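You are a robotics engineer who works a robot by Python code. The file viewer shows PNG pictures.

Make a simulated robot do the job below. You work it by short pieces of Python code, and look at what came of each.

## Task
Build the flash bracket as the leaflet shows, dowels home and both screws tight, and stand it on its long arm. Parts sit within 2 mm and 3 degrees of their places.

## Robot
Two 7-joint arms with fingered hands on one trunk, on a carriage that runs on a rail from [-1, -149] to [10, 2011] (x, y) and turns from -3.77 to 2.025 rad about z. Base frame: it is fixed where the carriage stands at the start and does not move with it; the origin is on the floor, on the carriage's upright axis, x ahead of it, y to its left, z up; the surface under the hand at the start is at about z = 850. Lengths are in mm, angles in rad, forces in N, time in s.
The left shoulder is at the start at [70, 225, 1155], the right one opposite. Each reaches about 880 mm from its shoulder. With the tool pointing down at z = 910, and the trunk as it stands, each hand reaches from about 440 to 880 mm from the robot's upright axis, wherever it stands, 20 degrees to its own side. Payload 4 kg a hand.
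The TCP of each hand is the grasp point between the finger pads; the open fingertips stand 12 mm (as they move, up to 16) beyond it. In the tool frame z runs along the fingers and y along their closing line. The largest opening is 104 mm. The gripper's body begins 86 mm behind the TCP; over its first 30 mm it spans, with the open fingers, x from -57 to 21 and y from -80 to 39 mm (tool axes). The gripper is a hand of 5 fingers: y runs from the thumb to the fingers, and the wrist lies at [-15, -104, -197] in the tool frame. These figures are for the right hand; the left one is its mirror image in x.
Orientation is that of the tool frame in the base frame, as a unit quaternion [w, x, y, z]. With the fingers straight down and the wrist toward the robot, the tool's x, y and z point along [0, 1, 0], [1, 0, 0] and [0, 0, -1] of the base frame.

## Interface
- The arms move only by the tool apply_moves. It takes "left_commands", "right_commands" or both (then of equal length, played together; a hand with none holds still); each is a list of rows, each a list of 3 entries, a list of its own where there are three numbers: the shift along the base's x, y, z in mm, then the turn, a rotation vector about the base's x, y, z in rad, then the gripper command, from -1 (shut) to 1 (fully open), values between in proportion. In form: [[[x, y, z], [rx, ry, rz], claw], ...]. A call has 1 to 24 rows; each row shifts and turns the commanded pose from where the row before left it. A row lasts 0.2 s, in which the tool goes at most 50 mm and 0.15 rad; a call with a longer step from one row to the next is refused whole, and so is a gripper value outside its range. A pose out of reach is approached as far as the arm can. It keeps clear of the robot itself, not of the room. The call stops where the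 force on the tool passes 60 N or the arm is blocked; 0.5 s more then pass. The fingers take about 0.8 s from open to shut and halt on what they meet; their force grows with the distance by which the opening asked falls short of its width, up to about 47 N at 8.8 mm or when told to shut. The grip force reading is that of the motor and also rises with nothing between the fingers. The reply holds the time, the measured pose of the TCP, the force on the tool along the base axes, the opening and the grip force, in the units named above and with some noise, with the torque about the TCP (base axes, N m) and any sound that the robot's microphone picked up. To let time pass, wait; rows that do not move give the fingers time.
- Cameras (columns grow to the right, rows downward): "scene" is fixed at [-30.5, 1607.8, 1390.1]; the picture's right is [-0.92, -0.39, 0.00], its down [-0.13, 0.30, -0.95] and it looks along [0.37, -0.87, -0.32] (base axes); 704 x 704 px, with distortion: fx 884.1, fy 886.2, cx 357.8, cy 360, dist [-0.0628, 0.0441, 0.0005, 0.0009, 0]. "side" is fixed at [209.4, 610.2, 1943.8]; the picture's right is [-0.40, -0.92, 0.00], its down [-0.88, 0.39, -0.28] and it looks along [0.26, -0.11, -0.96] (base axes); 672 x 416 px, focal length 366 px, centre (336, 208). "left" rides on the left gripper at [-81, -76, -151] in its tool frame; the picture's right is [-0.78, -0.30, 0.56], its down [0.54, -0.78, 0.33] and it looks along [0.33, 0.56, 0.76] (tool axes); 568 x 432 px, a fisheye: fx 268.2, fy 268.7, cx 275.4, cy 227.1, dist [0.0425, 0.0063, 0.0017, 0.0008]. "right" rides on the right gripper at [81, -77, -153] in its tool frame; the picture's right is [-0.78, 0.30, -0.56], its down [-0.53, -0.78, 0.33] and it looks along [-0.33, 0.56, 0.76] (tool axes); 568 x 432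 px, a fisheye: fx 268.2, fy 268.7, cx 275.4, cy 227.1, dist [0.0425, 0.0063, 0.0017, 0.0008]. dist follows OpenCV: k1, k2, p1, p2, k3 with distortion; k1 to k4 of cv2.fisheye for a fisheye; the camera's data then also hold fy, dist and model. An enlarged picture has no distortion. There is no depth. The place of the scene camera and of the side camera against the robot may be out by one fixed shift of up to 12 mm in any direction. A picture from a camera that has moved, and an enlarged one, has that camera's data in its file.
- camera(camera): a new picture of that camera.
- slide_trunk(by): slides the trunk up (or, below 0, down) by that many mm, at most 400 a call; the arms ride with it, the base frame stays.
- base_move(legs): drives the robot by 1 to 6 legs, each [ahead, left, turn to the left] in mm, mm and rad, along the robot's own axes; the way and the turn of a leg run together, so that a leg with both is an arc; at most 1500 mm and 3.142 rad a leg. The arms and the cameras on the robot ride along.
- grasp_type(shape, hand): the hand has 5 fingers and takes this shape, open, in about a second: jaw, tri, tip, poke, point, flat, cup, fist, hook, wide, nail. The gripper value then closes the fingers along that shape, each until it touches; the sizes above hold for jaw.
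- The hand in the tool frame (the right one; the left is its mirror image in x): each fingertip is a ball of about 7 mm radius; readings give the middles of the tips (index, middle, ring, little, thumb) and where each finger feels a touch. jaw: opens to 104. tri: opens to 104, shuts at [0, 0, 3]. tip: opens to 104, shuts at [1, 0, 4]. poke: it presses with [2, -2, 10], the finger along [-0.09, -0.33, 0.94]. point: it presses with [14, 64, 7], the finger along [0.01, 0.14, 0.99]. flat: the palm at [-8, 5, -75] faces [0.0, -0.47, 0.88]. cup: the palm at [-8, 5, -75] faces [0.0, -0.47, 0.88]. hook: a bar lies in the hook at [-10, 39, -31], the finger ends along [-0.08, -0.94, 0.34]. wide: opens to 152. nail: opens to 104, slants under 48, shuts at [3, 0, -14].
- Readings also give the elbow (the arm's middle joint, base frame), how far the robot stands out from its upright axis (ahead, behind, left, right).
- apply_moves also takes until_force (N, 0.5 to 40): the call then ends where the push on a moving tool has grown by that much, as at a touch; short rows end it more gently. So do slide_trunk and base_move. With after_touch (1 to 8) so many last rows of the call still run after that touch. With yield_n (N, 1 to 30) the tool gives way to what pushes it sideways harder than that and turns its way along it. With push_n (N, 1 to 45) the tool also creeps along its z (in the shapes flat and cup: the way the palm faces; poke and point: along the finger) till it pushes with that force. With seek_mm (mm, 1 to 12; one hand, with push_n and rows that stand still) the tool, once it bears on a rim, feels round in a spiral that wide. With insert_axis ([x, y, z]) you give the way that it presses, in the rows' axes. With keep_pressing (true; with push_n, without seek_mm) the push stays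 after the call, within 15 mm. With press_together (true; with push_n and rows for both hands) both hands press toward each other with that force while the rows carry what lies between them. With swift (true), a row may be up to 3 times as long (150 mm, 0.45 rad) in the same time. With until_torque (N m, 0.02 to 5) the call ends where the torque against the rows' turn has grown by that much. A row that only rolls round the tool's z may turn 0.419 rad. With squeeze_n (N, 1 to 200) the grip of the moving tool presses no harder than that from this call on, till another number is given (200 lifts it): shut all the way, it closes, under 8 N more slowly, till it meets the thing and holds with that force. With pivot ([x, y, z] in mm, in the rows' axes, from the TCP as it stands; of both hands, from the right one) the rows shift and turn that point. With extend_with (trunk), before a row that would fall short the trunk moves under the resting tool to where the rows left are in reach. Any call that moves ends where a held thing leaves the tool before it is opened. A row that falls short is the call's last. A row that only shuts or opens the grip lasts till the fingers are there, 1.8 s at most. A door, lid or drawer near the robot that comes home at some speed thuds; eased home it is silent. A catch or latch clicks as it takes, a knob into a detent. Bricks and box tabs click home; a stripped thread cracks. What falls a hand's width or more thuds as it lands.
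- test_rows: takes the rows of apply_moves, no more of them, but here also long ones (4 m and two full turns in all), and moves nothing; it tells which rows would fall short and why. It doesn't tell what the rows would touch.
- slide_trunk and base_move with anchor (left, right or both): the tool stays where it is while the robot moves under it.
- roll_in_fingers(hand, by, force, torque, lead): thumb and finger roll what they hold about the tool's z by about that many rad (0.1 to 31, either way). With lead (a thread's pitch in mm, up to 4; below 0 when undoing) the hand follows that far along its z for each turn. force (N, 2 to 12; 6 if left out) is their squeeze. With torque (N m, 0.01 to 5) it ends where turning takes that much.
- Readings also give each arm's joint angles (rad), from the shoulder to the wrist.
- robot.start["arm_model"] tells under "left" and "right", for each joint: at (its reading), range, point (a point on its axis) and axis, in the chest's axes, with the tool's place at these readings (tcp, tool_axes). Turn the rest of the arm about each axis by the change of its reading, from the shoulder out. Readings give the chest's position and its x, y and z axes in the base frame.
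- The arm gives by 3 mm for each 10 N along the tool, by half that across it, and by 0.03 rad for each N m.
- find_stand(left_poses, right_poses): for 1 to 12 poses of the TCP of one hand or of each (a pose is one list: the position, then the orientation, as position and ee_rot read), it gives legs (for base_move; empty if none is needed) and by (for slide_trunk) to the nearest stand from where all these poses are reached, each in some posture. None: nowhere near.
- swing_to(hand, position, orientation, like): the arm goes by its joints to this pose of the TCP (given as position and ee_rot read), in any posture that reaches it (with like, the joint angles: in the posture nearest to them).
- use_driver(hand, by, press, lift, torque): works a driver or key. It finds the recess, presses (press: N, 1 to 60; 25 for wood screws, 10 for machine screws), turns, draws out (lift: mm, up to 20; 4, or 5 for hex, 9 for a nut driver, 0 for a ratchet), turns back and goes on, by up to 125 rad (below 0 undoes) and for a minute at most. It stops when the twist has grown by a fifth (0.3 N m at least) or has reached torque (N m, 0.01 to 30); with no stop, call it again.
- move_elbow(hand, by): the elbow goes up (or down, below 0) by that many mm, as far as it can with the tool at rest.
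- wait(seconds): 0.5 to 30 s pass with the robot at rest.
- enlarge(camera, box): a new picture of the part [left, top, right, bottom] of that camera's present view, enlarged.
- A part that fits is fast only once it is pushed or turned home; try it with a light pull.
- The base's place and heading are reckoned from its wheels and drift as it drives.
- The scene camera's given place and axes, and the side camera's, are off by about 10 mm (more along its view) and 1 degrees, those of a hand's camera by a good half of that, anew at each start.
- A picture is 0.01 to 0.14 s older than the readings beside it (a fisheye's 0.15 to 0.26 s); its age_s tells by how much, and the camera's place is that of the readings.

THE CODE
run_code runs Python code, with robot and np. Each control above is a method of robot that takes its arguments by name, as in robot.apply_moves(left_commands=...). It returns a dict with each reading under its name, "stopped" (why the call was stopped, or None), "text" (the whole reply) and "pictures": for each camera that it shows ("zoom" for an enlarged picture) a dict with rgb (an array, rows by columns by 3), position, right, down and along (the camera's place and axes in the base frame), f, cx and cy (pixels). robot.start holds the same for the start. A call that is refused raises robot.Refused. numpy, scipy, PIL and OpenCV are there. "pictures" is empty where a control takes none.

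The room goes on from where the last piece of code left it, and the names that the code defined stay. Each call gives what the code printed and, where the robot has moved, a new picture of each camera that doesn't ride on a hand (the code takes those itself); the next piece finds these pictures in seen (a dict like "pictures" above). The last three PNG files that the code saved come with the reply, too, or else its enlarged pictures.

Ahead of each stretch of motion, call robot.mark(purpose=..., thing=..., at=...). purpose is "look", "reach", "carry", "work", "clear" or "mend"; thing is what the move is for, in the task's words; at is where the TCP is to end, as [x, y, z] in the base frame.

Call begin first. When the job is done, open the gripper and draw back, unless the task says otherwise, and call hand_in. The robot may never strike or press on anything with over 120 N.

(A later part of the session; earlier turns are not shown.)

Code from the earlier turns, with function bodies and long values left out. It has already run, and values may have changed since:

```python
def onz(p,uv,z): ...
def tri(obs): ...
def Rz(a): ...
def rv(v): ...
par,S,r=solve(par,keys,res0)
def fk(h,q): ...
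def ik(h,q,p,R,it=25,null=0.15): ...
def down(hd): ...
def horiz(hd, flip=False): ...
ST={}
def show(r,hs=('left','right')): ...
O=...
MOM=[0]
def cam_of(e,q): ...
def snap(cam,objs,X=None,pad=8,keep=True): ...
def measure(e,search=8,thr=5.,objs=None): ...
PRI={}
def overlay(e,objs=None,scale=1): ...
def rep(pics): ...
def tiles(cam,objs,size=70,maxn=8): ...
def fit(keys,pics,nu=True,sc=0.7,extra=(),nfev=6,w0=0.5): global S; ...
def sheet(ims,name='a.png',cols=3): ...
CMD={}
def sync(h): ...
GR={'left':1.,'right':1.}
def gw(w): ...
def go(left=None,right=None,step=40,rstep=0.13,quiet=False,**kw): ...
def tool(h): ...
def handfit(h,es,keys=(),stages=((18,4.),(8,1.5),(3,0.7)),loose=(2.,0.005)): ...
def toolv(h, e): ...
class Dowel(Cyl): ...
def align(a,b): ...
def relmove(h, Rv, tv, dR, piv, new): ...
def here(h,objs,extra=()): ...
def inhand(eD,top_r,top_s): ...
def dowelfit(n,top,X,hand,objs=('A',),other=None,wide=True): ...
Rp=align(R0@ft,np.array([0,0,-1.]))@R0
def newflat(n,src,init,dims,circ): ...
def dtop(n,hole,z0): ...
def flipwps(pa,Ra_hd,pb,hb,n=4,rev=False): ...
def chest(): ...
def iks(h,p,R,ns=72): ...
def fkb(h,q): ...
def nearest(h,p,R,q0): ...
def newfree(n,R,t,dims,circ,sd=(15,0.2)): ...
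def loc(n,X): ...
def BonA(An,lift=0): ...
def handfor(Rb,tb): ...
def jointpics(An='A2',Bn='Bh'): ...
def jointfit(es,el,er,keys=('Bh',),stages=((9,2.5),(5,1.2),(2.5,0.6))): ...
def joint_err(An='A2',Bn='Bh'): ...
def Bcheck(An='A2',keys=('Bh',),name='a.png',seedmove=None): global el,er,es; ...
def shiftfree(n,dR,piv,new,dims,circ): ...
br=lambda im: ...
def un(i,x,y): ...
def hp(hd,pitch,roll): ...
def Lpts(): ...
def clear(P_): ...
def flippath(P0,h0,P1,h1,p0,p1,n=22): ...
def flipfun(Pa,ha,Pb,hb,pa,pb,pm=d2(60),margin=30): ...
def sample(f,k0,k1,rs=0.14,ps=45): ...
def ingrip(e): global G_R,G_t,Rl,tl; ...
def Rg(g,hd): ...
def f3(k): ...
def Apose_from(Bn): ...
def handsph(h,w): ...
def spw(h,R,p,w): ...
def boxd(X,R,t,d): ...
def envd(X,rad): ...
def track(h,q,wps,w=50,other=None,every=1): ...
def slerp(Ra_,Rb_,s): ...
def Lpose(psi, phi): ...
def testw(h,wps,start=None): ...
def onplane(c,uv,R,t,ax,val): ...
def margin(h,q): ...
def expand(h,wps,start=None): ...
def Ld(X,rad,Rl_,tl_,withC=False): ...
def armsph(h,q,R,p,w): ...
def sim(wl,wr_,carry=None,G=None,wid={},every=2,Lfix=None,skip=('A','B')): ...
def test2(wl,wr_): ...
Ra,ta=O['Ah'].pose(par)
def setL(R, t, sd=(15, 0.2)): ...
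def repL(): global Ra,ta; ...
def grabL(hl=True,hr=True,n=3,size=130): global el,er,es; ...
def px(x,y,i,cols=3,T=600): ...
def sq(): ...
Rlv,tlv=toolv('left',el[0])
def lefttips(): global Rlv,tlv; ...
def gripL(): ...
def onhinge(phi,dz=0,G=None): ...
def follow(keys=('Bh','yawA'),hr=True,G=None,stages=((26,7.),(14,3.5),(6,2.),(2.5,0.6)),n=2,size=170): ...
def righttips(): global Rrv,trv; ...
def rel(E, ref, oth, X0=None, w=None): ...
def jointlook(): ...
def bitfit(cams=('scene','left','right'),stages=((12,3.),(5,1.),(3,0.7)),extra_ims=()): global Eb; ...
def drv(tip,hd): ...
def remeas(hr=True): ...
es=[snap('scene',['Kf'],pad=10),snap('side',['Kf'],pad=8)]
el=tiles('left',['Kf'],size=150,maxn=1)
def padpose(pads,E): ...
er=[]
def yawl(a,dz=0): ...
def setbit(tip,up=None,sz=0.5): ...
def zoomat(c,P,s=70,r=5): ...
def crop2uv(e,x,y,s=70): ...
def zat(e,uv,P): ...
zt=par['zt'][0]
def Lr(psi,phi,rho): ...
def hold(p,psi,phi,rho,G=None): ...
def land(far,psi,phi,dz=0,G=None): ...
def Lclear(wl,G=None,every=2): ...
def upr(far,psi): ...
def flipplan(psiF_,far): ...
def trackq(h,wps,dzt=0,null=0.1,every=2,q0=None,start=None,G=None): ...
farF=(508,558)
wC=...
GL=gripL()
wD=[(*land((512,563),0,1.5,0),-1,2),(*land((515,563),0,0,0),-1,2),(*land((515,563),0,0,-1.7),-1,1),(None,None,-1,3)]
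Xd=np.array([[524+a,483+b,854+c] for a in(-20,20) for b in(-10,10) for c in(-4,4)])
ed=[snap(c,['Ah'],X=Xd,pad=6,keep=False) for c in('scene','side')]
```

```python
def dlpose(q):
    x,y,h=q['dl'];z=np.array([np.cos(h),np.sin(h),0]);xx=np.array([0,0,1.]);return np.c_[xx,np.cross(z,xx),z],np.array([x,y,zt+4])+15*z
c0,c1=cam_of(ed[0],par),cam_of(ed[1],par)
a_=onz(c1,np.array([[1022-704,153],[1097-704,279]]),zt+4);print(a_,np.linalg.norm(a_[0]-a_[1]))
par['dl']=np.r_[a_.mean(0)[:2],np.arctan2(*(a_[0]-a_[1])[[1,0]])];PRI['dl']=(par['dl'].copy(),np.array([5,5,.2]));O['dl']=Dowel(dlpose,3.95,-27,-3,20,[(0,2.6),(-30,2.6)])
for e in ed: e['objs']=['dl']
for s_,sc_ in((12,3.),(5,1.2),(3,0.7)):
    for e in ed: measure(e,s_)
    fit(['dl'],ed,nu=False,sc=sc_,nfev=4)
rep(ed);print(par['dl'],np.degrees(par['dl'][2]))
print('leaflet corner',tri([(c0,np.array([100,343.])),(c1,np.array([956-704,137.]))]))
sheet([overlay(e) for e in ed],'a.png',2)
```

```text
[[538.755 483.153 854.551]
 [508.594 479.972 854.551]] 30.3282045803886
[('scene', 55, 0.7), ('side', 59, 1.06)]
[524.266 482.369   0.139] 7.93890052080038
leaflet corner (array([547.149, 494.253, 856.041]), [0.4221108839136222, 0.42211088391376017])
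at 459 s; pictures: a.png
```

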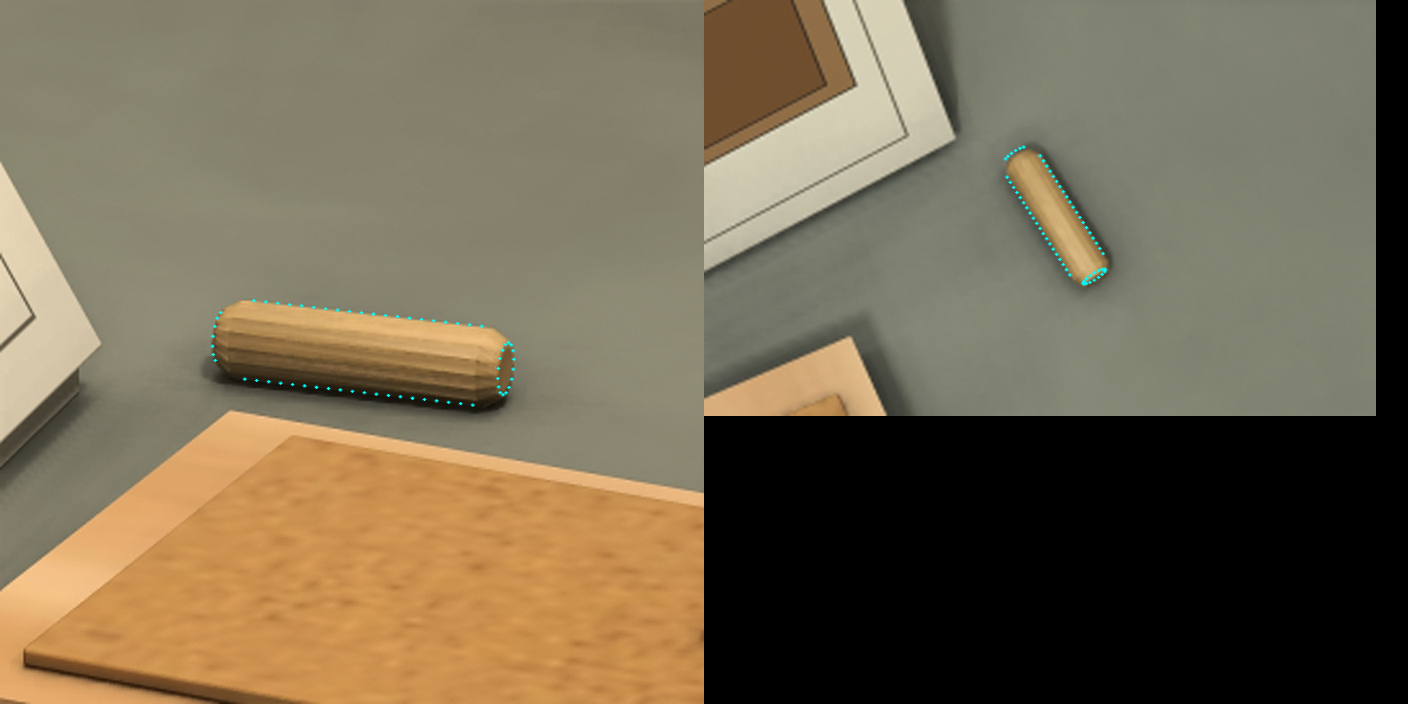

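```python
def trackL(h,wps,w=20,dz=(0,0,0),null=0.1,every=2,q0=None,start=None,withC=False):
    Rc,o=chest();o=o+dz;q=np.array(ST[h+'_joint angles']) if q0 is None else q0
    oh='right' if h=='left' else 'left';Xo,ro,_=armsph(oh,np.array(ST[oh+'_joint angles']),*CMD[oh],(GR[oh]+1)*52)
    P=expand(h,wps,start)
    for k,(p,R,g) in enumerate(P):
        q,e=ik(h,q,Rc.T@(p-o),Rc.T@R,it=7,null=null);Ps=fk(h,q)[2]@Rc.T+o
        X,rad=spw(h,R,p,w if w is not None else (g+1)*52);nh=len(X);fa=np.array([Ps[3]+(Ps[5]-Ps[3])*t for t in np.linspace(0,1,11)]);X=np.vstack([X,fa]);rad=np.r_[rad,np.interp(np.linspace(0,5,11),range(6),[58,50,42,42,42,50])]
        d={x:y for x,y in envd(X,rad).items() if y<35 and x not in('A','B')};hh=int((np.linalg.norm(X[:,None]-Xo[None],axis=2)-rad[:,None]-ro[None]).min())
        if (k+1)%every==0 or k==len(P)-1: print(k+1,np.round(p),np.round(q,2),'e%.0f'%e,np.round(Ps[3]),'hand',Ld(X[:nh],rad[:nh],Ra,ta),'arm',Ld(X[nh:],rad[nh:],Ra,ta)[1],'oth',hh,d)
    return q
CMD['left']=(Rlv,tlv)
Rdw=down(par['dl'][2]-np.pi/2)
def pit(ph,hd=0): return Rz(np.radians(hd))@rv(np.array([0,np.radians(ph),0]))@horiz(0,True)
wE=[(None,None,1,3),(tlv+[-38,0,8],None,1,2),([262,560,1000],pit(15),1,3),([285,550,1065],pit(40,2),1,4),([370,530,1075],pit(65,5),1,4),([455,505,1020],pit(85,8),1,3),([505,490,940],Rdw,1,2),([527,483,880],Rdw,-.65,2),([527,483,845],Rdw,-.65,2)]
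for dz in((0,0,0),(0,0,60),(0,120,0),(0,120,60)):
    print(dz);_=trackL('left',wE,w=None,dz=np.array(dz),every=3 if dz==(0,0,0) else 30)
```

```text
(0, 0, 0)
3 [301. 565. 916.] [ 0.65  1.33 -1.19  1.85  0.08  0.78 -0.63] e0 [-178.  658. 1076.] hand (32, 14) arm 150 oth 248 {}
6 [263. 563. 949.] [ 0.64  1.51 -1.15  2.01  0.09  0.75 -0.52] e0 [-216.  649. 1124.] hand (71, 26) arm 185 oth 247 {}
9 [ 268.  558. 1016.] [ 0.8   1.58 -0.97  2.15 -0.37  0.66  0.37] e0 [-228.  644. 1150.] hand (134, 21) arm 180 oth 194 {}
12 [ 285.  550. 1065.] [ 1.04  1.36 -0.81  2.09 -0.91  1.    1.31] e0 [-169.  669. 1120.] hand (181, 37) arm 195 oth 148 {}
15 [ 349.  535. 1072.] [ 1.31  0.96 -0.92  1.83 -1.14  1.34  1.77] e0 [ -32.  685. 1109.] hand (189, 51) arm 184 oth 79 {}
18 [ 427.  513. 1038.] [ 1.46  0.61 -1.14  1.41 -1.17  1.52  1.9 ] e0 [  89.  653. 1128.] hand (154, 98) arm 132 oth 42 {}
21 [505. 490. 940.] [ 1.44  0.25 -1.31  0.85 -1.18  1.55  1.74] e0 [ 186.  580. 1113.] hand (56, 95) arm 56 oth 104 {}
24 [527. 483. 862.] [ 1.37  0.12 -1.36  0.61 -1.19  1.49  1.58] e0 [ 211.  543. 1085.] hand (16, 93) arm 12 oth 124 {'table': 0, 'leaflet': 15}
25 [527. 483. 845.] [ 1.34  0.1  -1.37  0.58 -1.19  1.47  1.54] e0 [ 213.  538. 1078.] hand (13, 93) arm 2 oth 130 {'table': -9, 'leaflet': 6}
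(0, 0, 60)
25 [527. 483. 845.] [ 1.27 -0.   -1.37  0.35 -1.21  1.45  1.39] e0 [ 227.  504. 1115.] hand (13, 93) arm 28 oth 110 {'table': -9, 'leaflet': 6}
(0, 120, 0)
25 [527. 483. 845.] [ 1.3   0.08 -1.4   0.92 -1.26  1.3   1.86] e0 [ 214.  651. 1063.] hand (13, 93) arm 4 oth 140 {'table': -9, 'leaflet': 6}
(0, 120, 60)
25 [527. 483. 845.] [ 1.25  0.04 -1.49  0.8  -1.2   1.22  1.75] e0 [ 216.  635. 1104.] hand (13, 93) arm 24 oth 140 {'table': -9, 'leaflet': 6}
at 459 s; pictures: none, as the robot has not moved
```

```python
wE1=[(None,None,1,3),(tlv+[-42,0,6],None,1,2)]
wE2=[([255,562,1000],pit(14),1,3),([280,560,1068],pit(40,2),1,4),([365,550,1075],pit(65,5),1,4),([450,530,1015],pit(85,8),1,3),([495,500,955],Rdw,1,2),(None,None,1,2)]
_=trackL('left',wE1+wE2,w=None,every=2)
test2(wE1+wE2,None)
robot.mark(purpose='clear',thing='bracket, standing on its long arm',at=[float(x) for x in tlv+[-42,0,6]])
r=go(left=wE1)
print(ST['left_fingertips'])
robot.mark(purpose='reach',thing='dowel lying on the table',at=[527.,483.,845.])
r=go(left=wE2)
r=robot.grasp_type(shape='nail',hand='left');MOM[0]+=1;show(r,('left',));print(r['left_fingertips'])
```

```text
2 [301. 565. 916.] [ 0.66  1.33 -1.2   1.85  0.09  0.78 -0.63] e0 [-178.  659. 1077.] hand (28, -2) arm 150 oth 253 {}
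4 [280. 565. 919.] [ 0.61  1.39 -1.18  1.89  0.12  0.81 -0.67] e0 [-194.  655. 1090.] hand (39, 16) arm 170 oth 259 {}
6 [258. 564. 948.] [ 0.62  1.52 -1.15  2.01  0.11  0.77 -0.55] e0 [-219.  648. 1127.] hand (72, 30) arm 190 oth 252 {}
8 [ 255.  562. 1000.] [ 0.73  1.63 -1.05  2.13 -0.08  0.67 -0.09] e0 [-237.  639. 1159.] hand (121, 33) arm 190 oth 218 {}
10 [ 268.  561. 1034.] [ 0.81  1.56 -0.85  2.14 -0.55  0.74  0.68] e0 [-223.  647. 1148.] hand (150, 26) arm 188 oth 185 {}
12 [ 280.  560. 1068.] [ 0.99  1.37 -0.74  2.07 -0.89  1.03  1.29] e0 [-173.  667. 1118.] hand (183, 44) arm 203 oth 156 {}
14 [ 322.  555. 1072.] [ 1.19  1.09 -0.81  1.9  -1.09  1.29  1.63] e0 [ -80.  684. 1099.] hand (187, 43) arm 190 oth 113 {}
16 [ 365.  550. 1075.] [ 1.36  0.86 -0.94  1.68 -1.15  1.47  1.8 ] e0 [   3.  680. 1114.] hand (191, 63) arm 183 oth 76 {}
18 [ 422.  537. 1035.] [ 1.45  0.62 -1.11  1.37 -1.18  1.56  1.85] e0 [  82.  656. 1123.] hand (151, 93) arm 134 oth 62 {}
20 [472. 515. 985.] [ 1.47  0.4  -1.25  1.05 -1.17  1.58  1.81] e0 [ 149.  615. 1124.] hand (101, 100) arm 88 oth 84 {}
22 [495. 500. 955.] [ 1.46  0.29 -1.31  0.89 -1.16  1.57  1.76] e0 [ 177.  590. 1120.] hand (71, 97) arm 67 oth 98 {}
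23 [495. 500. 955.] [ 1.47  0.29 -1.32  0.89 -1.15  1.57  1.76] e0 [ 177.  591. 1122.] hand (71, 97) arm 68 oth 98 {}
23 rows: every row is in reach
t 461.3 stopped: None
left [256.5 562.9 921.6] y [-0.047 -0.998 -0.035] z [ 0.999 -0.047 -0.004] F [0.4, -0.3, 0.5] T [0.02, -0.02, -0.02] w 101.6 g 0.1 q [0.6, 1.457, -1.218, 1.927, 0.168, 0.843, -0.742] elb [-206.5, 652.2, 1108.7]
left joints allow a turn about the tool's z of: [0.873, -4.014] | stops so far: 1, the hardest at 65 N
left off cmd [-0.824 -2.998 -0.414] [ 0.006 -0.003 -0.001]
[[-5.4, 59.1, 3.0], [10.5, 59.2, 3.9], [27.5, 59.3, 0.2], [42.7, 56.3, -18.5], [-0.2, -60.5, 0.7]]
t 465.4 stopped: None
left [494.5 497.7 953.8] y [ 0.136 -0.991  0.002] z [ 0.004 -0.002 -1.   ] F [1.3, 1.1, 0.1] T [0.0, 0.02, -0.01] w 101.7 g 0.1 q [1.421, 0.283, -1.211, 0.908, -1.243, 1.604, 1.778] elb [177.3, 587.9, 1109.1]
left_mean force: [0.1, 0.08, -0.54] | right_mean force: [0.36, -0.06, 0.21] | left joints allow a turn about the tool's z of: [0.524, -0.873] | stops so far: 1, the hardest at 65 N
left off cmd [-0.873 -4.656 -0.046] [-0.004 -0.003 -0.005]
t 466.3 stopped: None
left [494. 498. 954.] y [ 0.136 -0.991  0.002] z [ 0.004 -0.002 -1.   ] F [-0.4, 0.4, -0.2] T [-0.01, 0.0, 0.05] w 103.9 g 0.2 q [1.421, 0.284, -1.211, 0.909, -1.243, 1.602, 1.778] elb [177.3, 587.9, 1109.1]
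stops so far: 1, the hardest at 65 N
[[-1.6, 58.6, 1.5], [8.3, -4.1, -42.9], [25.4, -7.7, -52.5], [37.0, -8.6, -55.8], [-0.2, -60.5, 0.7]]
at 466 s; pictures: scene, side
```

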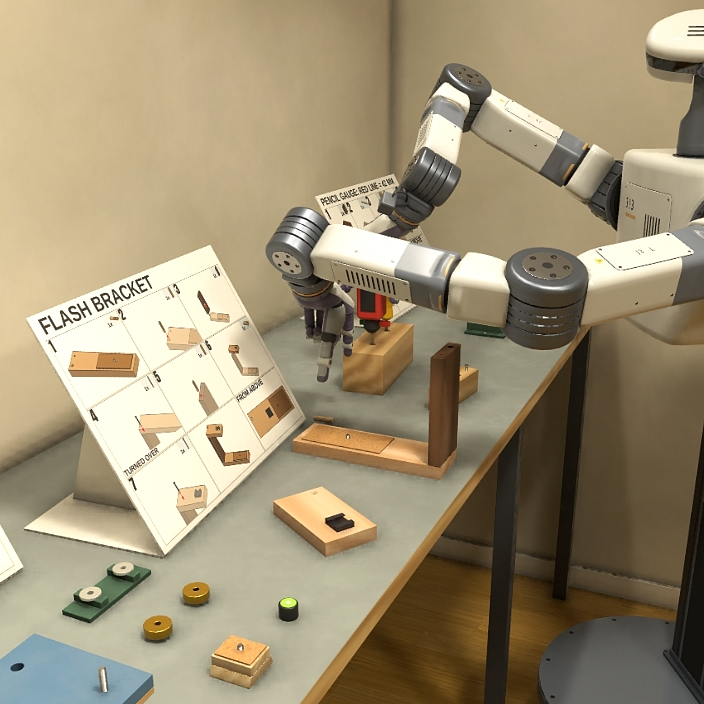

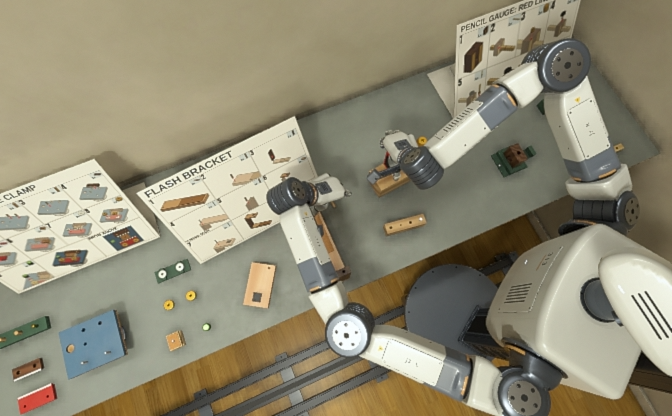

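```python
r=robot.move_elbow(hand='left',by=75);MOM[0]+=1;show(r,('left',));sync('left')
def leafd(X):
    f0=np.array([547.1,494.3,856.]);u=np.array([-0.086,0.996,0]);s=np.array([149,14,265.]);s/=np.linalg.norm(s);q=X-f0
    return np.linalg.norm(np.c_[np.maximum(-q@u,0),np.maximum(-q@np.cross(u,s),0)],axis=1)
tips=np.array(ST['left_fingertips'])[1:4]
hdw=par['dl'][2];ax_=np.array([np.cos(hdw),np.sin(hdw),0]);cdl=np.r_[par['dl'][:2],zt+4]
for tilt in(0,5,8):
  for off in(0,2,4):
    R=Rdw@rv(np.array([0,np.radians(tilt),0]));p=cdl+ax_*off+[0,0,3]-R@[-2,0,-14]
    print(tilt,off,np.round(R[:,2],2),np.round(leafd(tips@R.T+p)-7.5,1))
follow(keys=('Bh',),hr=False,G=(Ra.T@tool('left')[0],Ra.T@(tool('left')[1]-ta))) if False else None
im=[robot.camera(camera='left')['pictures']['left']['rgb'],snap('scene',['Ah'],X=np.array([CMD['left'][1]+[a,b,c] for a in(-60,60) for b in(-60,60) for c in(-10,110)]),keep=False)['p']['rgb']]
sheet(im,'a.png',2)
```

```text
t 467.8 stopped: None
left [494.2 498.  954. ] y [ 0.136 -0.991  0.002] z [ 0.004 -0.002 -1.   ] F [-0.2, 0.1, 0.6] T [-0.04, -0.01, -0.01] w 104.0 g 0.1 q [1.677, 0.297, -1.82, 0.909, -0.703, 1.386, 1.63] elb [176.1, 593.6, 1182.0]
stops so far: 1, the hardest at 65 N
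0 0 [ 0.  0. -1.] [21.9 10.5  3.4]
0 2 [ 0.  0. -1.] [20.1  8.8  1.7]
0 4 [ 0.  0. -1.] [18.4  7.  -0.1]
5 0 [ 0.09  0.01 -1.  ] [24.7 14.7  8.7]
5 2 [ 0.09  0.01 -1.  ] [23. 13.  7.]
5 4 [ 0.09  0.01 -1.  ] [21.3 11.3  5.2]
8 0 [ 0.14  0.02 -0.99] [26.4 17.3 11.9]
8 2 [ 0.14  0.02 -0.99] [24.7 15.5 10.2]
8 4 [ 0.14  0.02 -0.99] [23.  13.8  8.4]
at 468 s; pictures: scene, side, a.png
```

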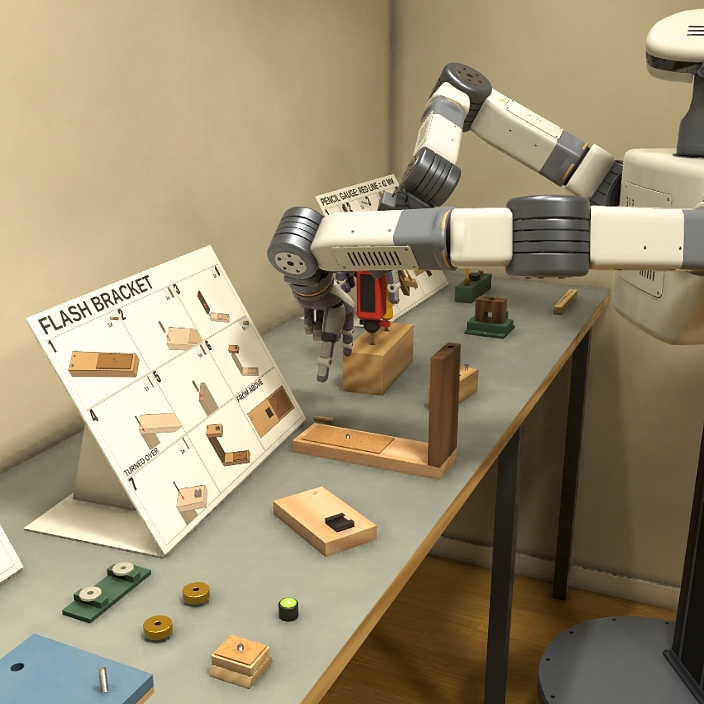

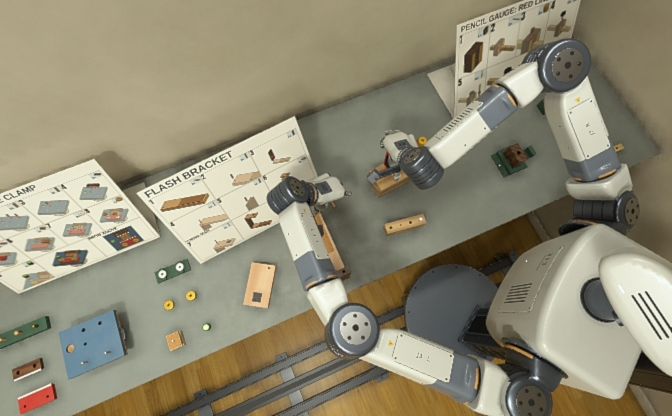

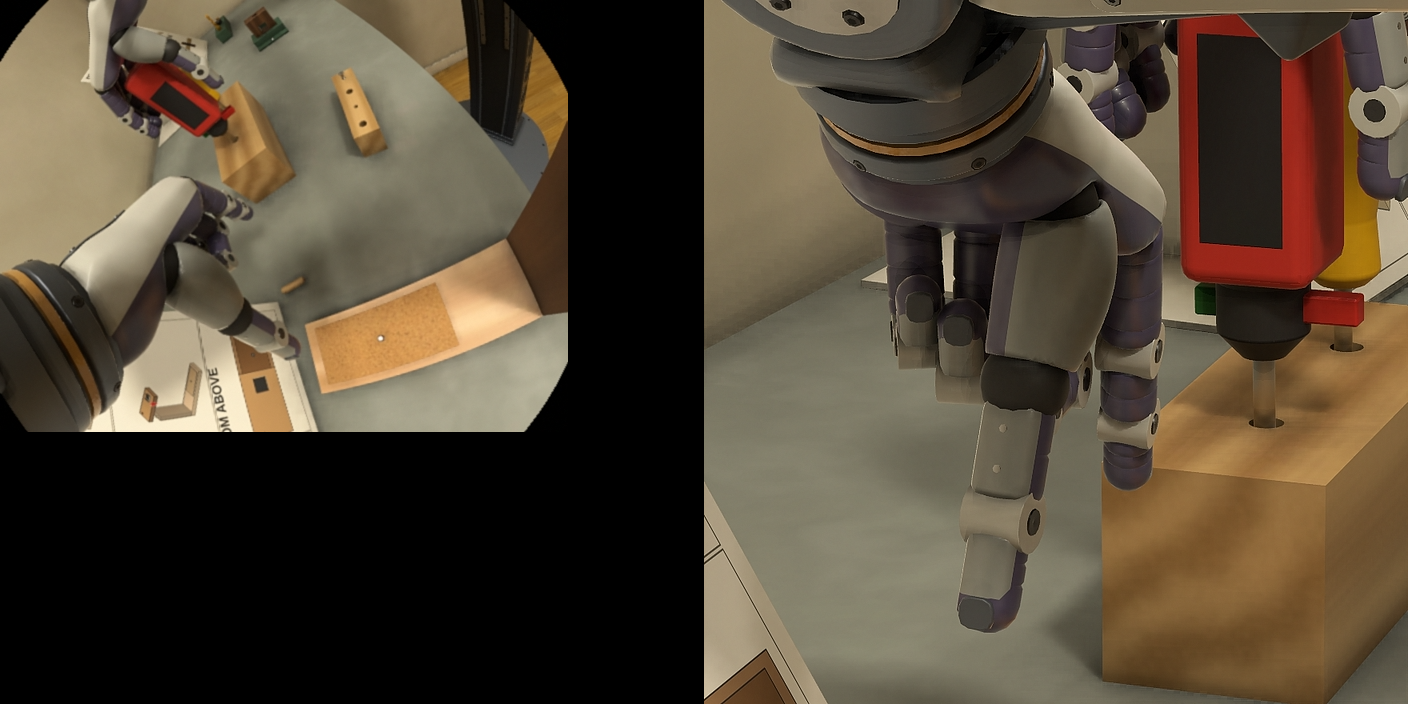

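```python
setL(Ra,ta);grabL(hr=False,n=2,size=170);jointfit(es,el,er,keys=('Bh',),stages=((16,4.),(8,2.),(2.5,0.6)));repL()
Rlv,tlv=toolv('left',el[0]);print(tlv-CMD['left'][1]);CMD['left']=(Rlv,tlv)
Rpk=Rdw@rv(np.array([0,np.radians(5),0]));ppk=cdl+ax_*3+[0,0,3]-Rpk@[-2,0,-14]
gN=18/52-1
wF=[((ppk+tlv)/2+[0,-5,8],Rpk,-0.3,2),(ppk+[0,0,22],Rpk,gN,2),(None,None,gN,4)]
test2(wF,None)
r=go(left=wF);print(ST['left_fingertips'])
def lookdl():
    global Rlv,tlv,ed,el
    ed=[snap(c,['dl'],X=Xd,pad=12) for c in('scene','left')]
    el=tiles('left',['Ah','Bh'],size=170,maxn=2)
    Rlv,tlv=handfit('left',el+ed,keys=('dl',))
    T=np.array(ST['left_fingertips'])@Rlv.T+tlv;hdw=par['dl'][2];B_=np.c_[[np.cos(hdw),np.sin(hdw),0],[-np.sin(hdw),np.cos(hdw),0],[0,0,1]]
    print(par['dl'],'tips in dowel frame',(T[[0,4]]-np.r_[par['dl'][:2],zt])@B_,'leaf',leafd(T)-7.5)
    sheet([overlay(e) for e in ed+el[:1]],'a.png',3);return T
T=lookdl()
```

```text
[('scene', 379, 0.17), ('side', 85, 0.09), ('left', 110, 0.04), ('left', 103, 0.16)]
yaw [0.007] gap [0.06] ta [294.491 564.487 850.635] phi 179.93323746154752 psi 180.28550512057262 v_z 0.00013152469744689274
 far [array([514.7, 530.6, 868.4]), array([514.3, 600.6, 868.4])] Bend [array([ 312.9,  529.6, 1018.6]), array([ 312.5,  599.6, 1018.6]), array([ 294.9,  529.5, 1018.6]), array([ 294.5,  599.5, 1018.6])]
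[ 1.42   2.033 -1.68 ]
8 rows: every row is in reach
t 469.8 stopped: None
left [526.9 483.3 867. ] y [ 0.134 -0.991 -0.002] z [ 0.087  0.014 -0.996] F [0.9, 0.8, 0.3] T [-0.01, 0.0, 0.0] w 15.5 g 0.2 q [1.522, 0.204, -1.817, 0.785, -0.757, 1.243, 1.499] elb [198.3, 567.4, 1130.7]
left_mean force: [0.07, 0.03, -0.13] | right_mean force: [-0.04, 0.19, -0.17] | left joints allow a turn about the tool's z of: [0.349, -1.047] | stops so far: 1, the hardest at 65 N
left off cmd [-2.215 -1.577  0.725] [ 0.002 -0.001 -0.004]
[[-3.3, 12.0, -14.0], [8.7, -3.5, -47.8], [24.9, -6.5, -56.5], [36.0, -8.1, -61.5], [-2.7, -13.9, -15.8]]
[('left', 68, 0.24), ('left', 96, 0.18), ('scene', 38, 0.66), ('left', 21, 1.1)]
nl106 [ 2.562  2.747 -2.199  0.007 -0.01   0.001]
[524.24  482.637   0.129] tips in dowel frame [[ -1.224 -11.105  30.506]
 [ -0.892  14.812  32.121]] leaf [32.075 36.454 28.028 21.839 27.633]
sheet scale 0.8522727272727273
at 470 s; pictures: scene, side, a.png
```

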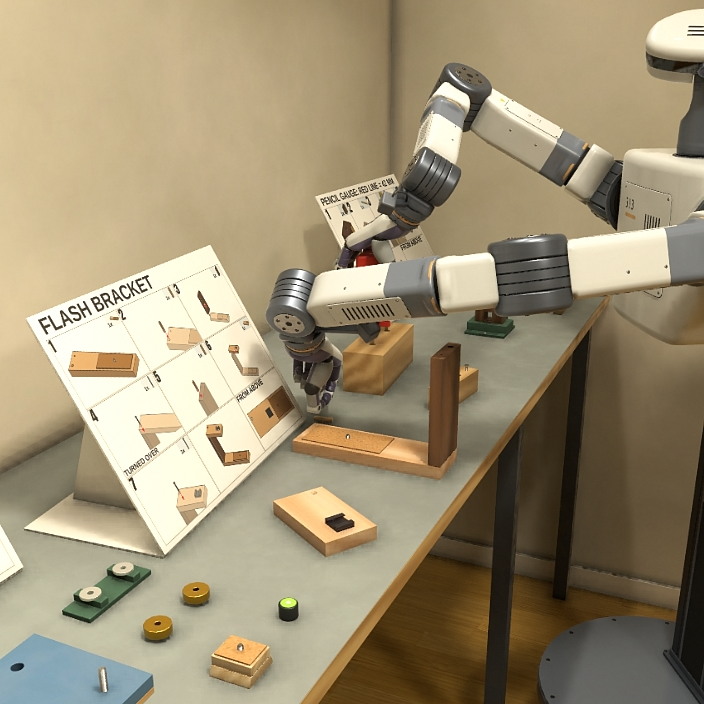

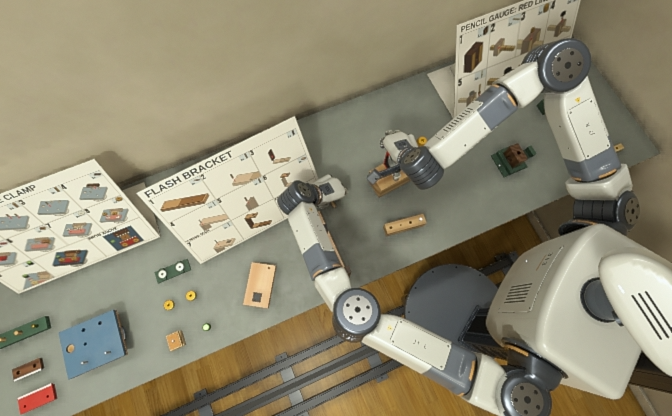

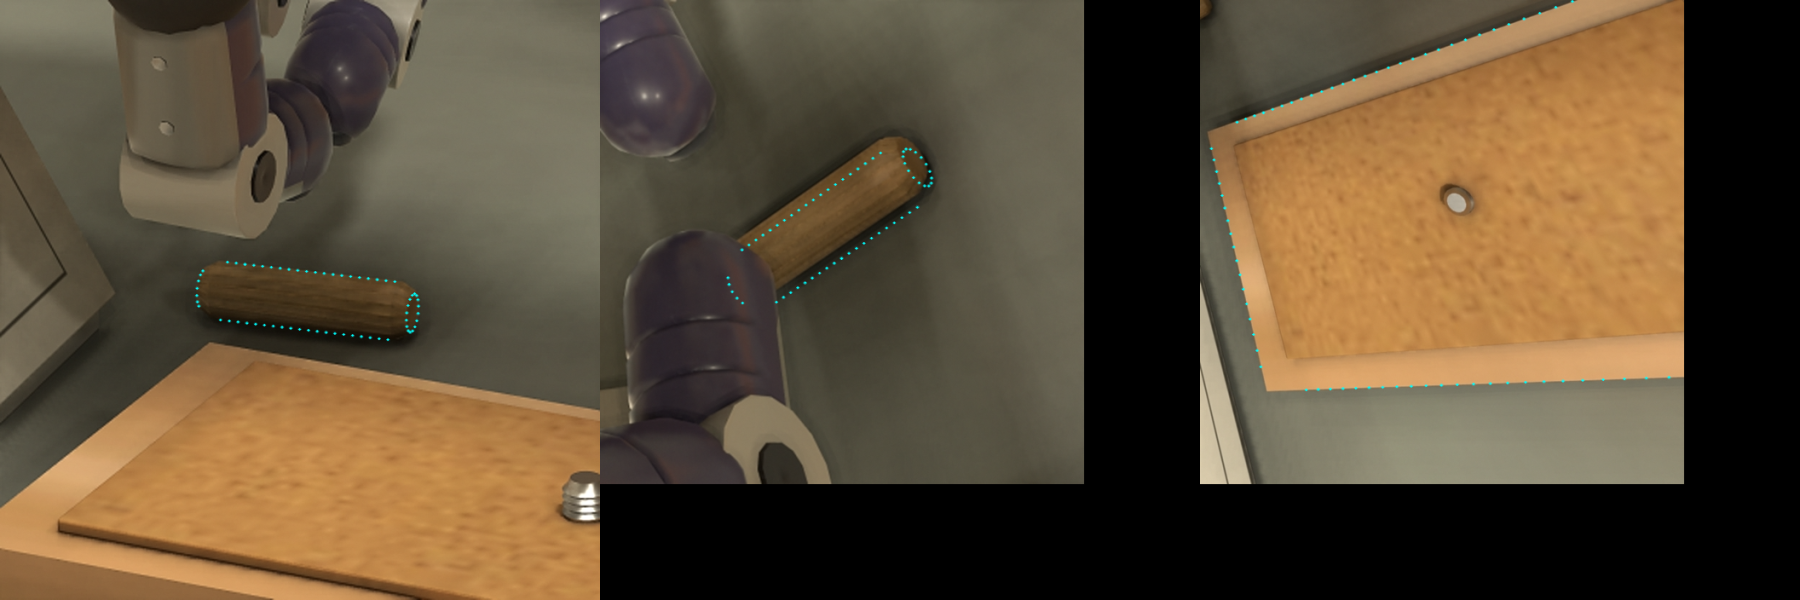

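```python
el=tiles('left',['Ah','Bh'],size=170,maxn=3)+[snap('left',['H4'],pad=6)]
for s_,sc_ in((24,5.),(12,3.),(5,1.2),(3,0.7)):
    for e in el+ed: measure(e,s_ if e in ed[1:] else min(s_,8)) if False else measure(e,s_ if e is ed[1] else min(s_,8))
    fit(['dl'],el+ed,sc=sc_,nfev=4)
rep(el+ed);Rlv,tlv=toolv('left',el[0]);print(par[el[0]['nu']],tlv)
def tipsdl():
    T=np.array(ST['left_fingertips'])@Rlv.T+tlv;hdw=par['dl'][2];B_=np.c_[[np.cos(hdw),np.sin(hdw),0],[-np.sin(hdw),np.cos(hdw),0],[0,0,1]]
    print(par['dl'],'tips in dowel frame',(T[[0,4]]-np.r_[par['dl'][:2],zt])@B_,'leaf',leafd(T)-7.5);return T,B_
T,B_=tipsdl()
sheet([overlay(e) for e in ed+el],'a.png',3)
CMD['left']=(Rlv,tlv);_=trackL('left',[(tlv+[3,-2,-25],None,gN,2)],w=18,every=1)
```

```text
[('left', 68, 0.24), ('left', 96, 0.11), ('left', 96, 1.55), ('scene', 48, 1.9), ('left', 51, 0.39)]
[ 1.702  2.513 -1.238  0.003 -0.004 -0.   ] [527.848 484.01  866.272]
[524.482 481.899   0.134] tips in dowel frame [[ -0.937 -10.317  29.402]
 [ -0.489  15.589  31.172]] leaf [31.23  35.429 26.933 20.704 26.768]
sheet scale 0.8522727272727273
1 [529. 483. 854.] [ 1.49  0.19 -1.78  0.76 -0.79  1.25  1.48] e0 [ 200.  565. 1118.] hand (14, 82) arm 31 oth 129 {'table': -8, 'leaflet': 8}
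2 [531. 482. 841.] [ 1.45  0.18 -1.75  0.72 -0.82  1.25  1.47] e0 [ 202.  561. 1108.] hand (15, 84) arm 21 oth 132 {'table': -9, 'leaflet': 1}
at 470 s; pictures: a.png
```

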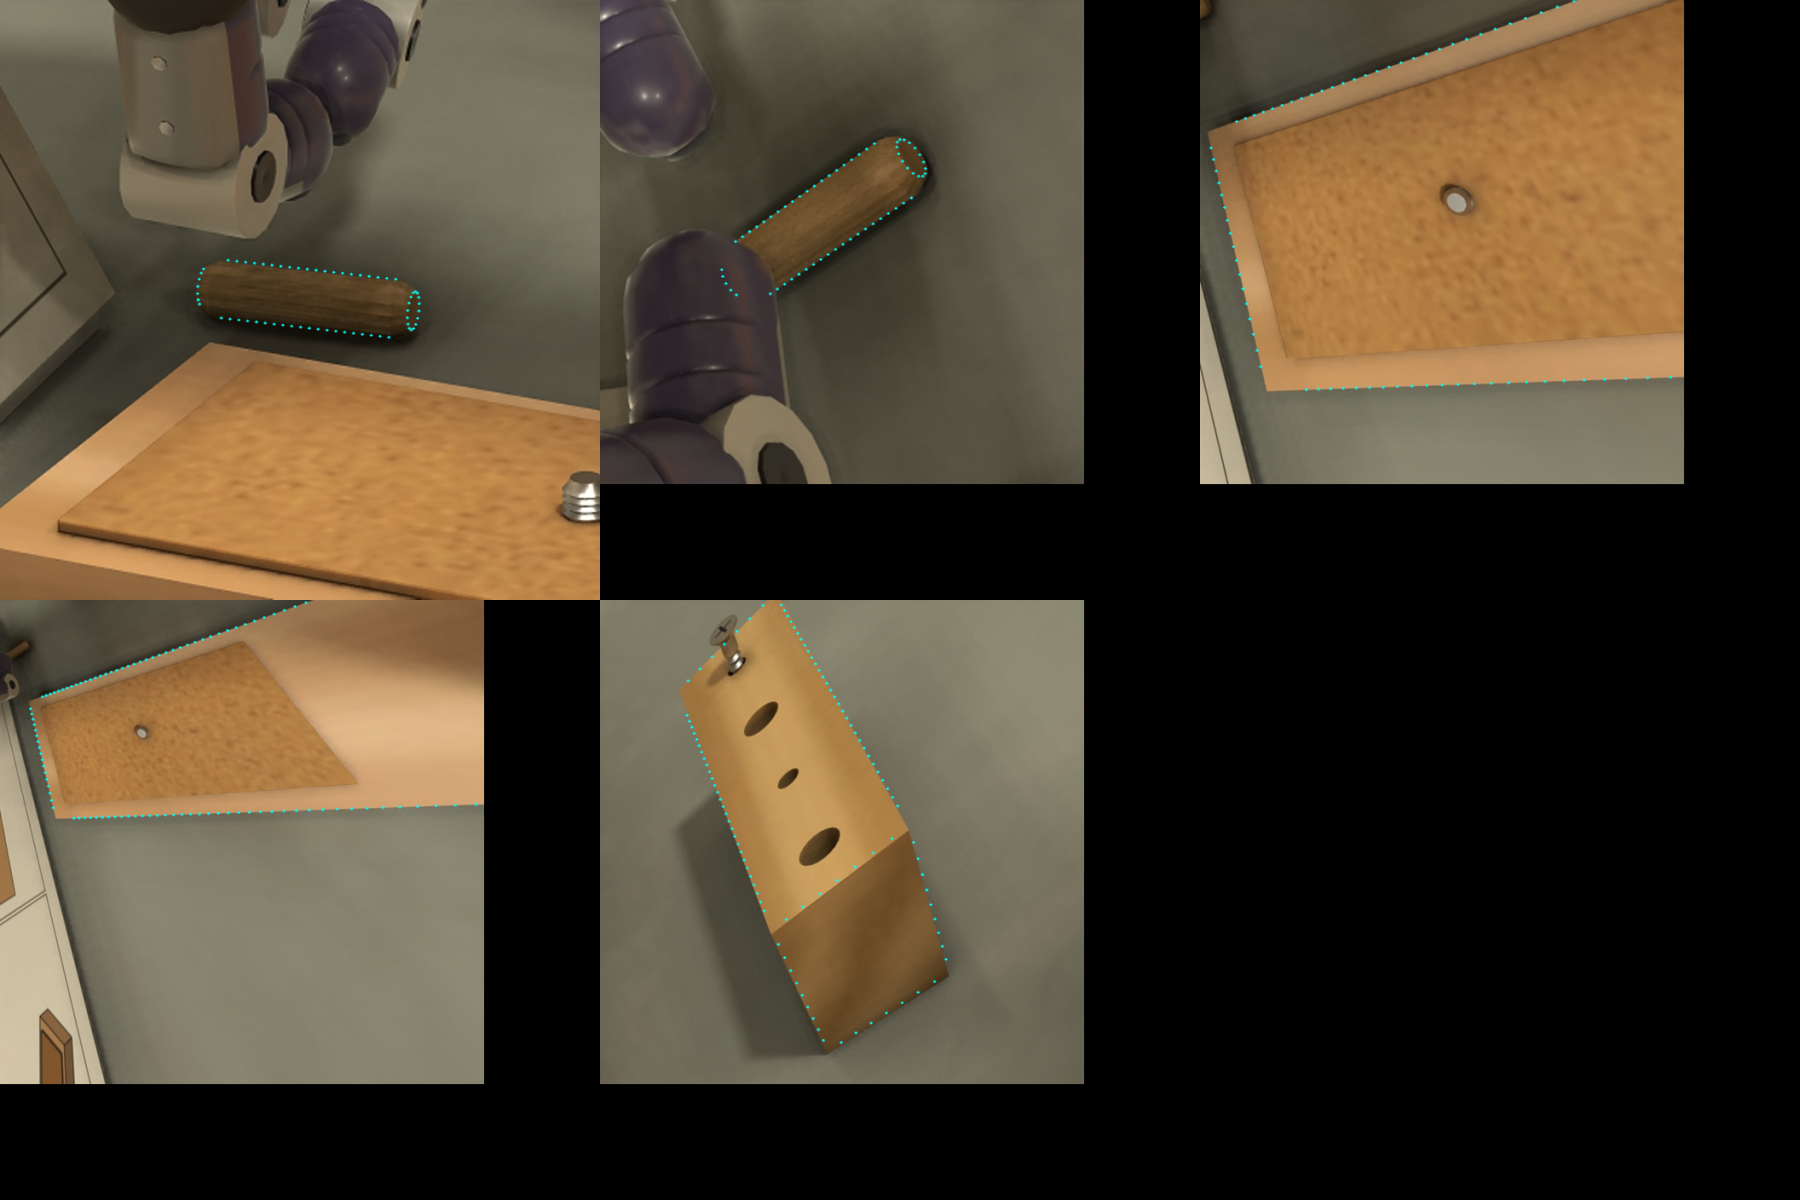

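```python
k=1/0.85227
J,res=tri([(cam_of(ed[0],par),np.array([263*k,182*k])),(cam_of(ed[1],par),np.array([180*k,462*k]))]);print(J,res,Rlv.T@(J-tlv))
mid=T[[0,4]].mean(0);tgt=np.r_[par['dl'][:2],zt+11]+B_[:,0]*2.5;d=tgt-mid;print(d,'joint at the table',J+d-[0,0,4],'A corner',ta+Ra@[220,-35,18])
```

```text
[513.211 517.422 886.418] [0.15098503339228989, 0.15098503339231564] [ -8.18  -35.006 -21.073]
[  3.537  -2.182 -19.287] joint at the table [516.748 515.24  863.131] A corner [514.684 530.582 868.374]
at 470 s; pictures: none, as the robot has not moved
```

```python
robot.mark(purpose='reach',thing='dowel lying on the table',at=[float(x) for x in tlv+d-[0,0,4]])
r=go(left=[(tlv+d*[1,1,0.5],None,gN,1),(tlv+d,None,gN,2),(None,None,gN,2)])
r=go(left=[(None,None,gN,8)],push_n=3,squeeze_n=5);print(ST['left_fingertips'],ST.get('left_touch'))
ed=[snap(c,['dl'],X=Xd,pad=12) for c in('scene','left')]
el=tiles('left',['Ah','Bh'],size=170,maxn=2)+[snap('left',['H4'],pad=6)]
Rlv,tlv=handfit('left',el+ed[1:],keys=());T,B_=tipsdl();sheet([overlay(e) for e in ed],'a.png',2)
```

```text
t 470.9 stopped: None
left [531.5 481.8 848.2] y [ 0.134 -0.991 -0.002] z [ 0.087  0.014 -0.996] F [-0.4, 1.0, -0.1] T [-0.01, 0.02, -0.03] w 17.5 g 0.0 q [1.487, 0.171, -1.817, 0.726, -0.761, 1.241, 1.468] elb [203.4, 562.0, 1118.2]
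left_mean force: [0.14, 0.07, 0.15] | right_mean force: [0.3, 0.21, 0.13] | left joints allow a turn about the tool's z of: [0.349, -1.047] | stops so far: 1, the hardest at 65 N
left off cmd [ 1.362 -1.296 -0.286] [ 0.005  0.004 -0.   ]
t 472.7 stopped: None
left [532.1 481.8 844.3] y [ 0.134 -0.991 -0.   ] z [ 0.087  0.012 -0.996] F [1.5, 0.9, 3.2] T [-0.03, 0.03, -0.03] w 17.9 g 0.0 q [1.477, 0.164, -1.815, 0.71, -0.761, 1.241, 1.459] elb [205.0, 557.9, 1114.1]
left_mean force: [0.18, -0.11, 1.2] | left_touch: [[-6.2, 13.3, -7.4], -, -, -, -] | right_mean force: [0.07, 0.01, -0.13] | left joints allow a turn about the tool's z of: [0.349, -1.047] | stops so far: 1, the hardest at 65 N
left off cmd [ 2.136 -1.921 -4.736] [0.003 0.002 0.002]
[[-3.3, 15.7, -14.0], [9.0, -3.9, -47.1], [25.1, -7.0, -54.6], [36.0, -8.1, -61.5], [-3.5, -17.4, -15.3]] [[-6.2, 13.3, -7.4], None, None, None, None]
[('left', 60, 0.27), ('left', 12, 0.7), ('left', 33, 1.55), ('left', 56, 0.57)]
nl108 [ 0.44   2.018 -1.956  0.005  0.    -0.002]
[524.482 481.899   0.134] tips in dowel frame [[  3.731 -16.801   6.107]
 [  3.421  16.304   7.241]] leaf [24.365 19.613 10.073  4.848 11.635]
at 473 s; pictures: scene, side, a.png
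```

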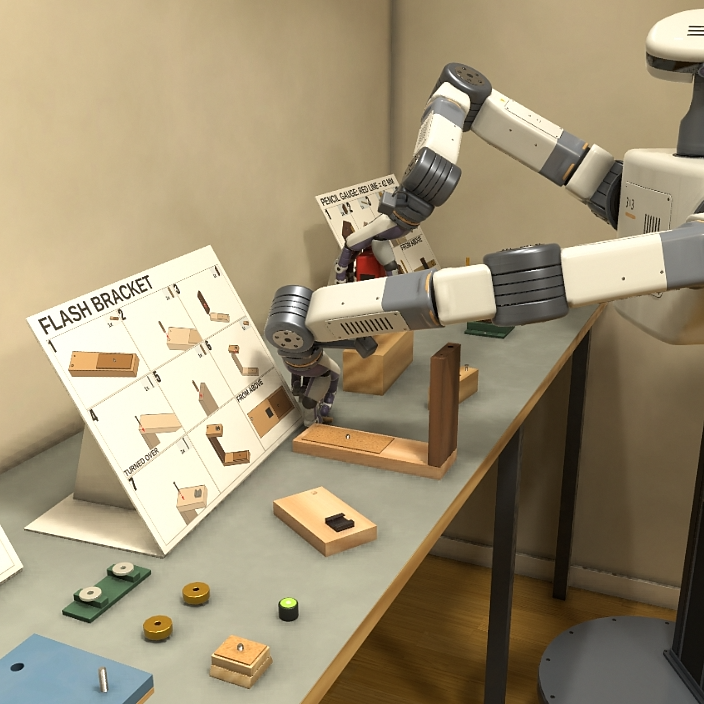

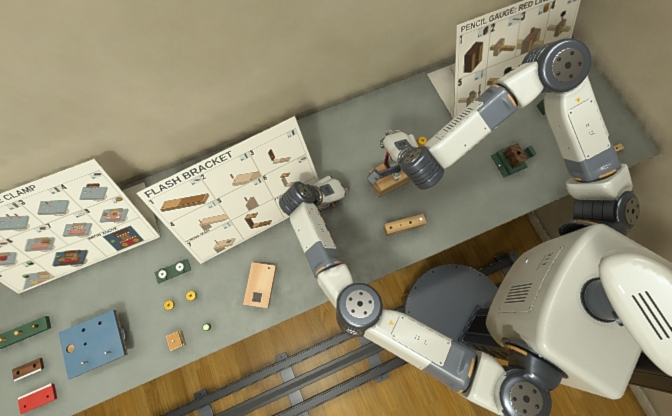

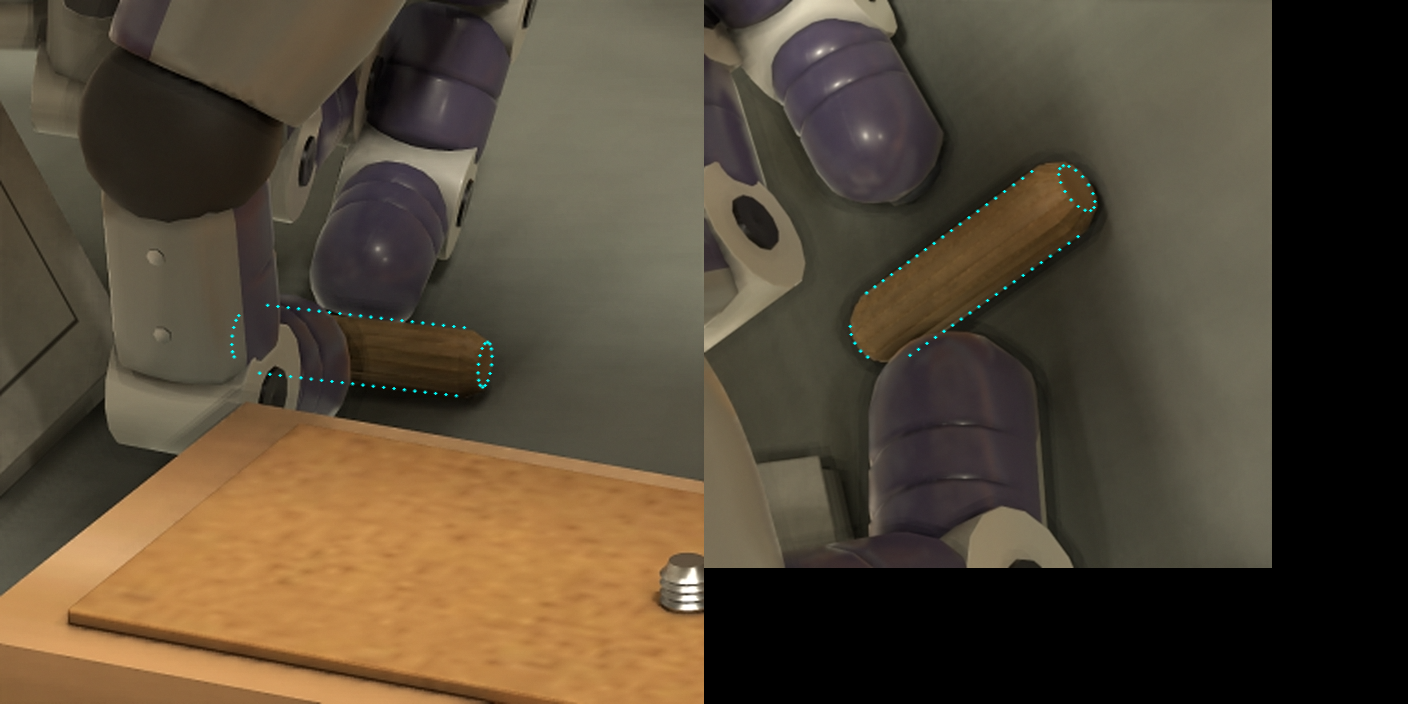

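```python
robot.mark(purpose='carry',thing='dowel, picked off the table for the upright',at=[303.,546.,1035.])
GR['left']=-1
r=go(left=[(None,None,-1,1)],push_n=3,squeeze_n=5);print(ST['left_fingertips'],ST.get('left_touch'))
ims=[snap(c,['dl'],X=Xd,pad=12,keep=False)['p']['rgb'] for c in('scene','left')]
ok=ST['left_width']>2.5
if ok:
    p0=CMD['left'][1]
    r=go(left=[(p0+[0,0,24],None,-1,3),(None,None,-1,1)]);print(ST['left_fingertips'],ST.get('left_touch'))
    ims+=[snap(c,['dl'],X=Xd+[0,0,24],pad=12,keep=False)['p']['rgb'] for c in('scene','left')]
sheet(ims,'a.png',2)
```

```text
t 474.0 stopped: None
left [532.  482.2 843.1] y [ 0.134 -0.991 -0.002] z [ 0.087  0.014 -0.996] F [0.1, 0.1, 3.4] T [-0.03, 0.03, 0.01] w 4.0 g 5.4 q [1.477, 0.166, -1.815, 0.712, -0.761, 1.241, 1.461] elb [205.0, 557.9, 1114.1]
left_touch: [[-4.1, 4.1, -9.1], -, -, -, [-2.9, -7.1, -12.8]] | left joints allow a turn about the tool's z of: [0.349, -1.047] | stops so far: 1, the hardest at 65 N
left off cmd [-0.623  0.166 -0.173] [ 0.     0.001 -0.001]
[[-4.6, 6.0, -14.0], [8.8, -4.4, -48.8], [24.8, -7.2, -57.3], [35.6, -7.4, -62.8], [-2.7, -12.0, -14.4]] [[-4.1, 4.1, -9.1], None, None, None, [-2.9, -7.1, -12.8]]
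t 475.0 stopped: None
left [531.9 482.3 866.8] y [ 0.136 -0.991 -0.004] z [ 0.089  0.016 -0.996] F [0.8, -0.2, 0.4] T [0.01, 0.01, -0.04] w 2.9 g 4.9 q [1.517, 0.185, -1.81, 0.754, -0.761, 1.253, 1.494] elb [201.5, 566.1, 1129.8]
left_touch: [[-2.2, 0.0, -9.4], -, -, -, [-1.8, -6.1, -11.3]] | left joints allow a turn about the tool's z of: [0.349, -1.047] | stops so far: 1, the hardest at 65 N
left off cmd [-0.87   0.216  1.859] [ 0.001 -0.002 -0.001]
[[-4.6, 6.0, -14.0], [8.2, -3.1, -56.6], [24.9, -7.0, -63.4], [36.7, -5.3, -67.9], [-2.7, -12.0, -14.4]] [[-2.2, 0.0, -9.4], None, None, None, [-1.8, -6.1, -11.3]]
at 475 s; pictures: scene, side, a.png
```

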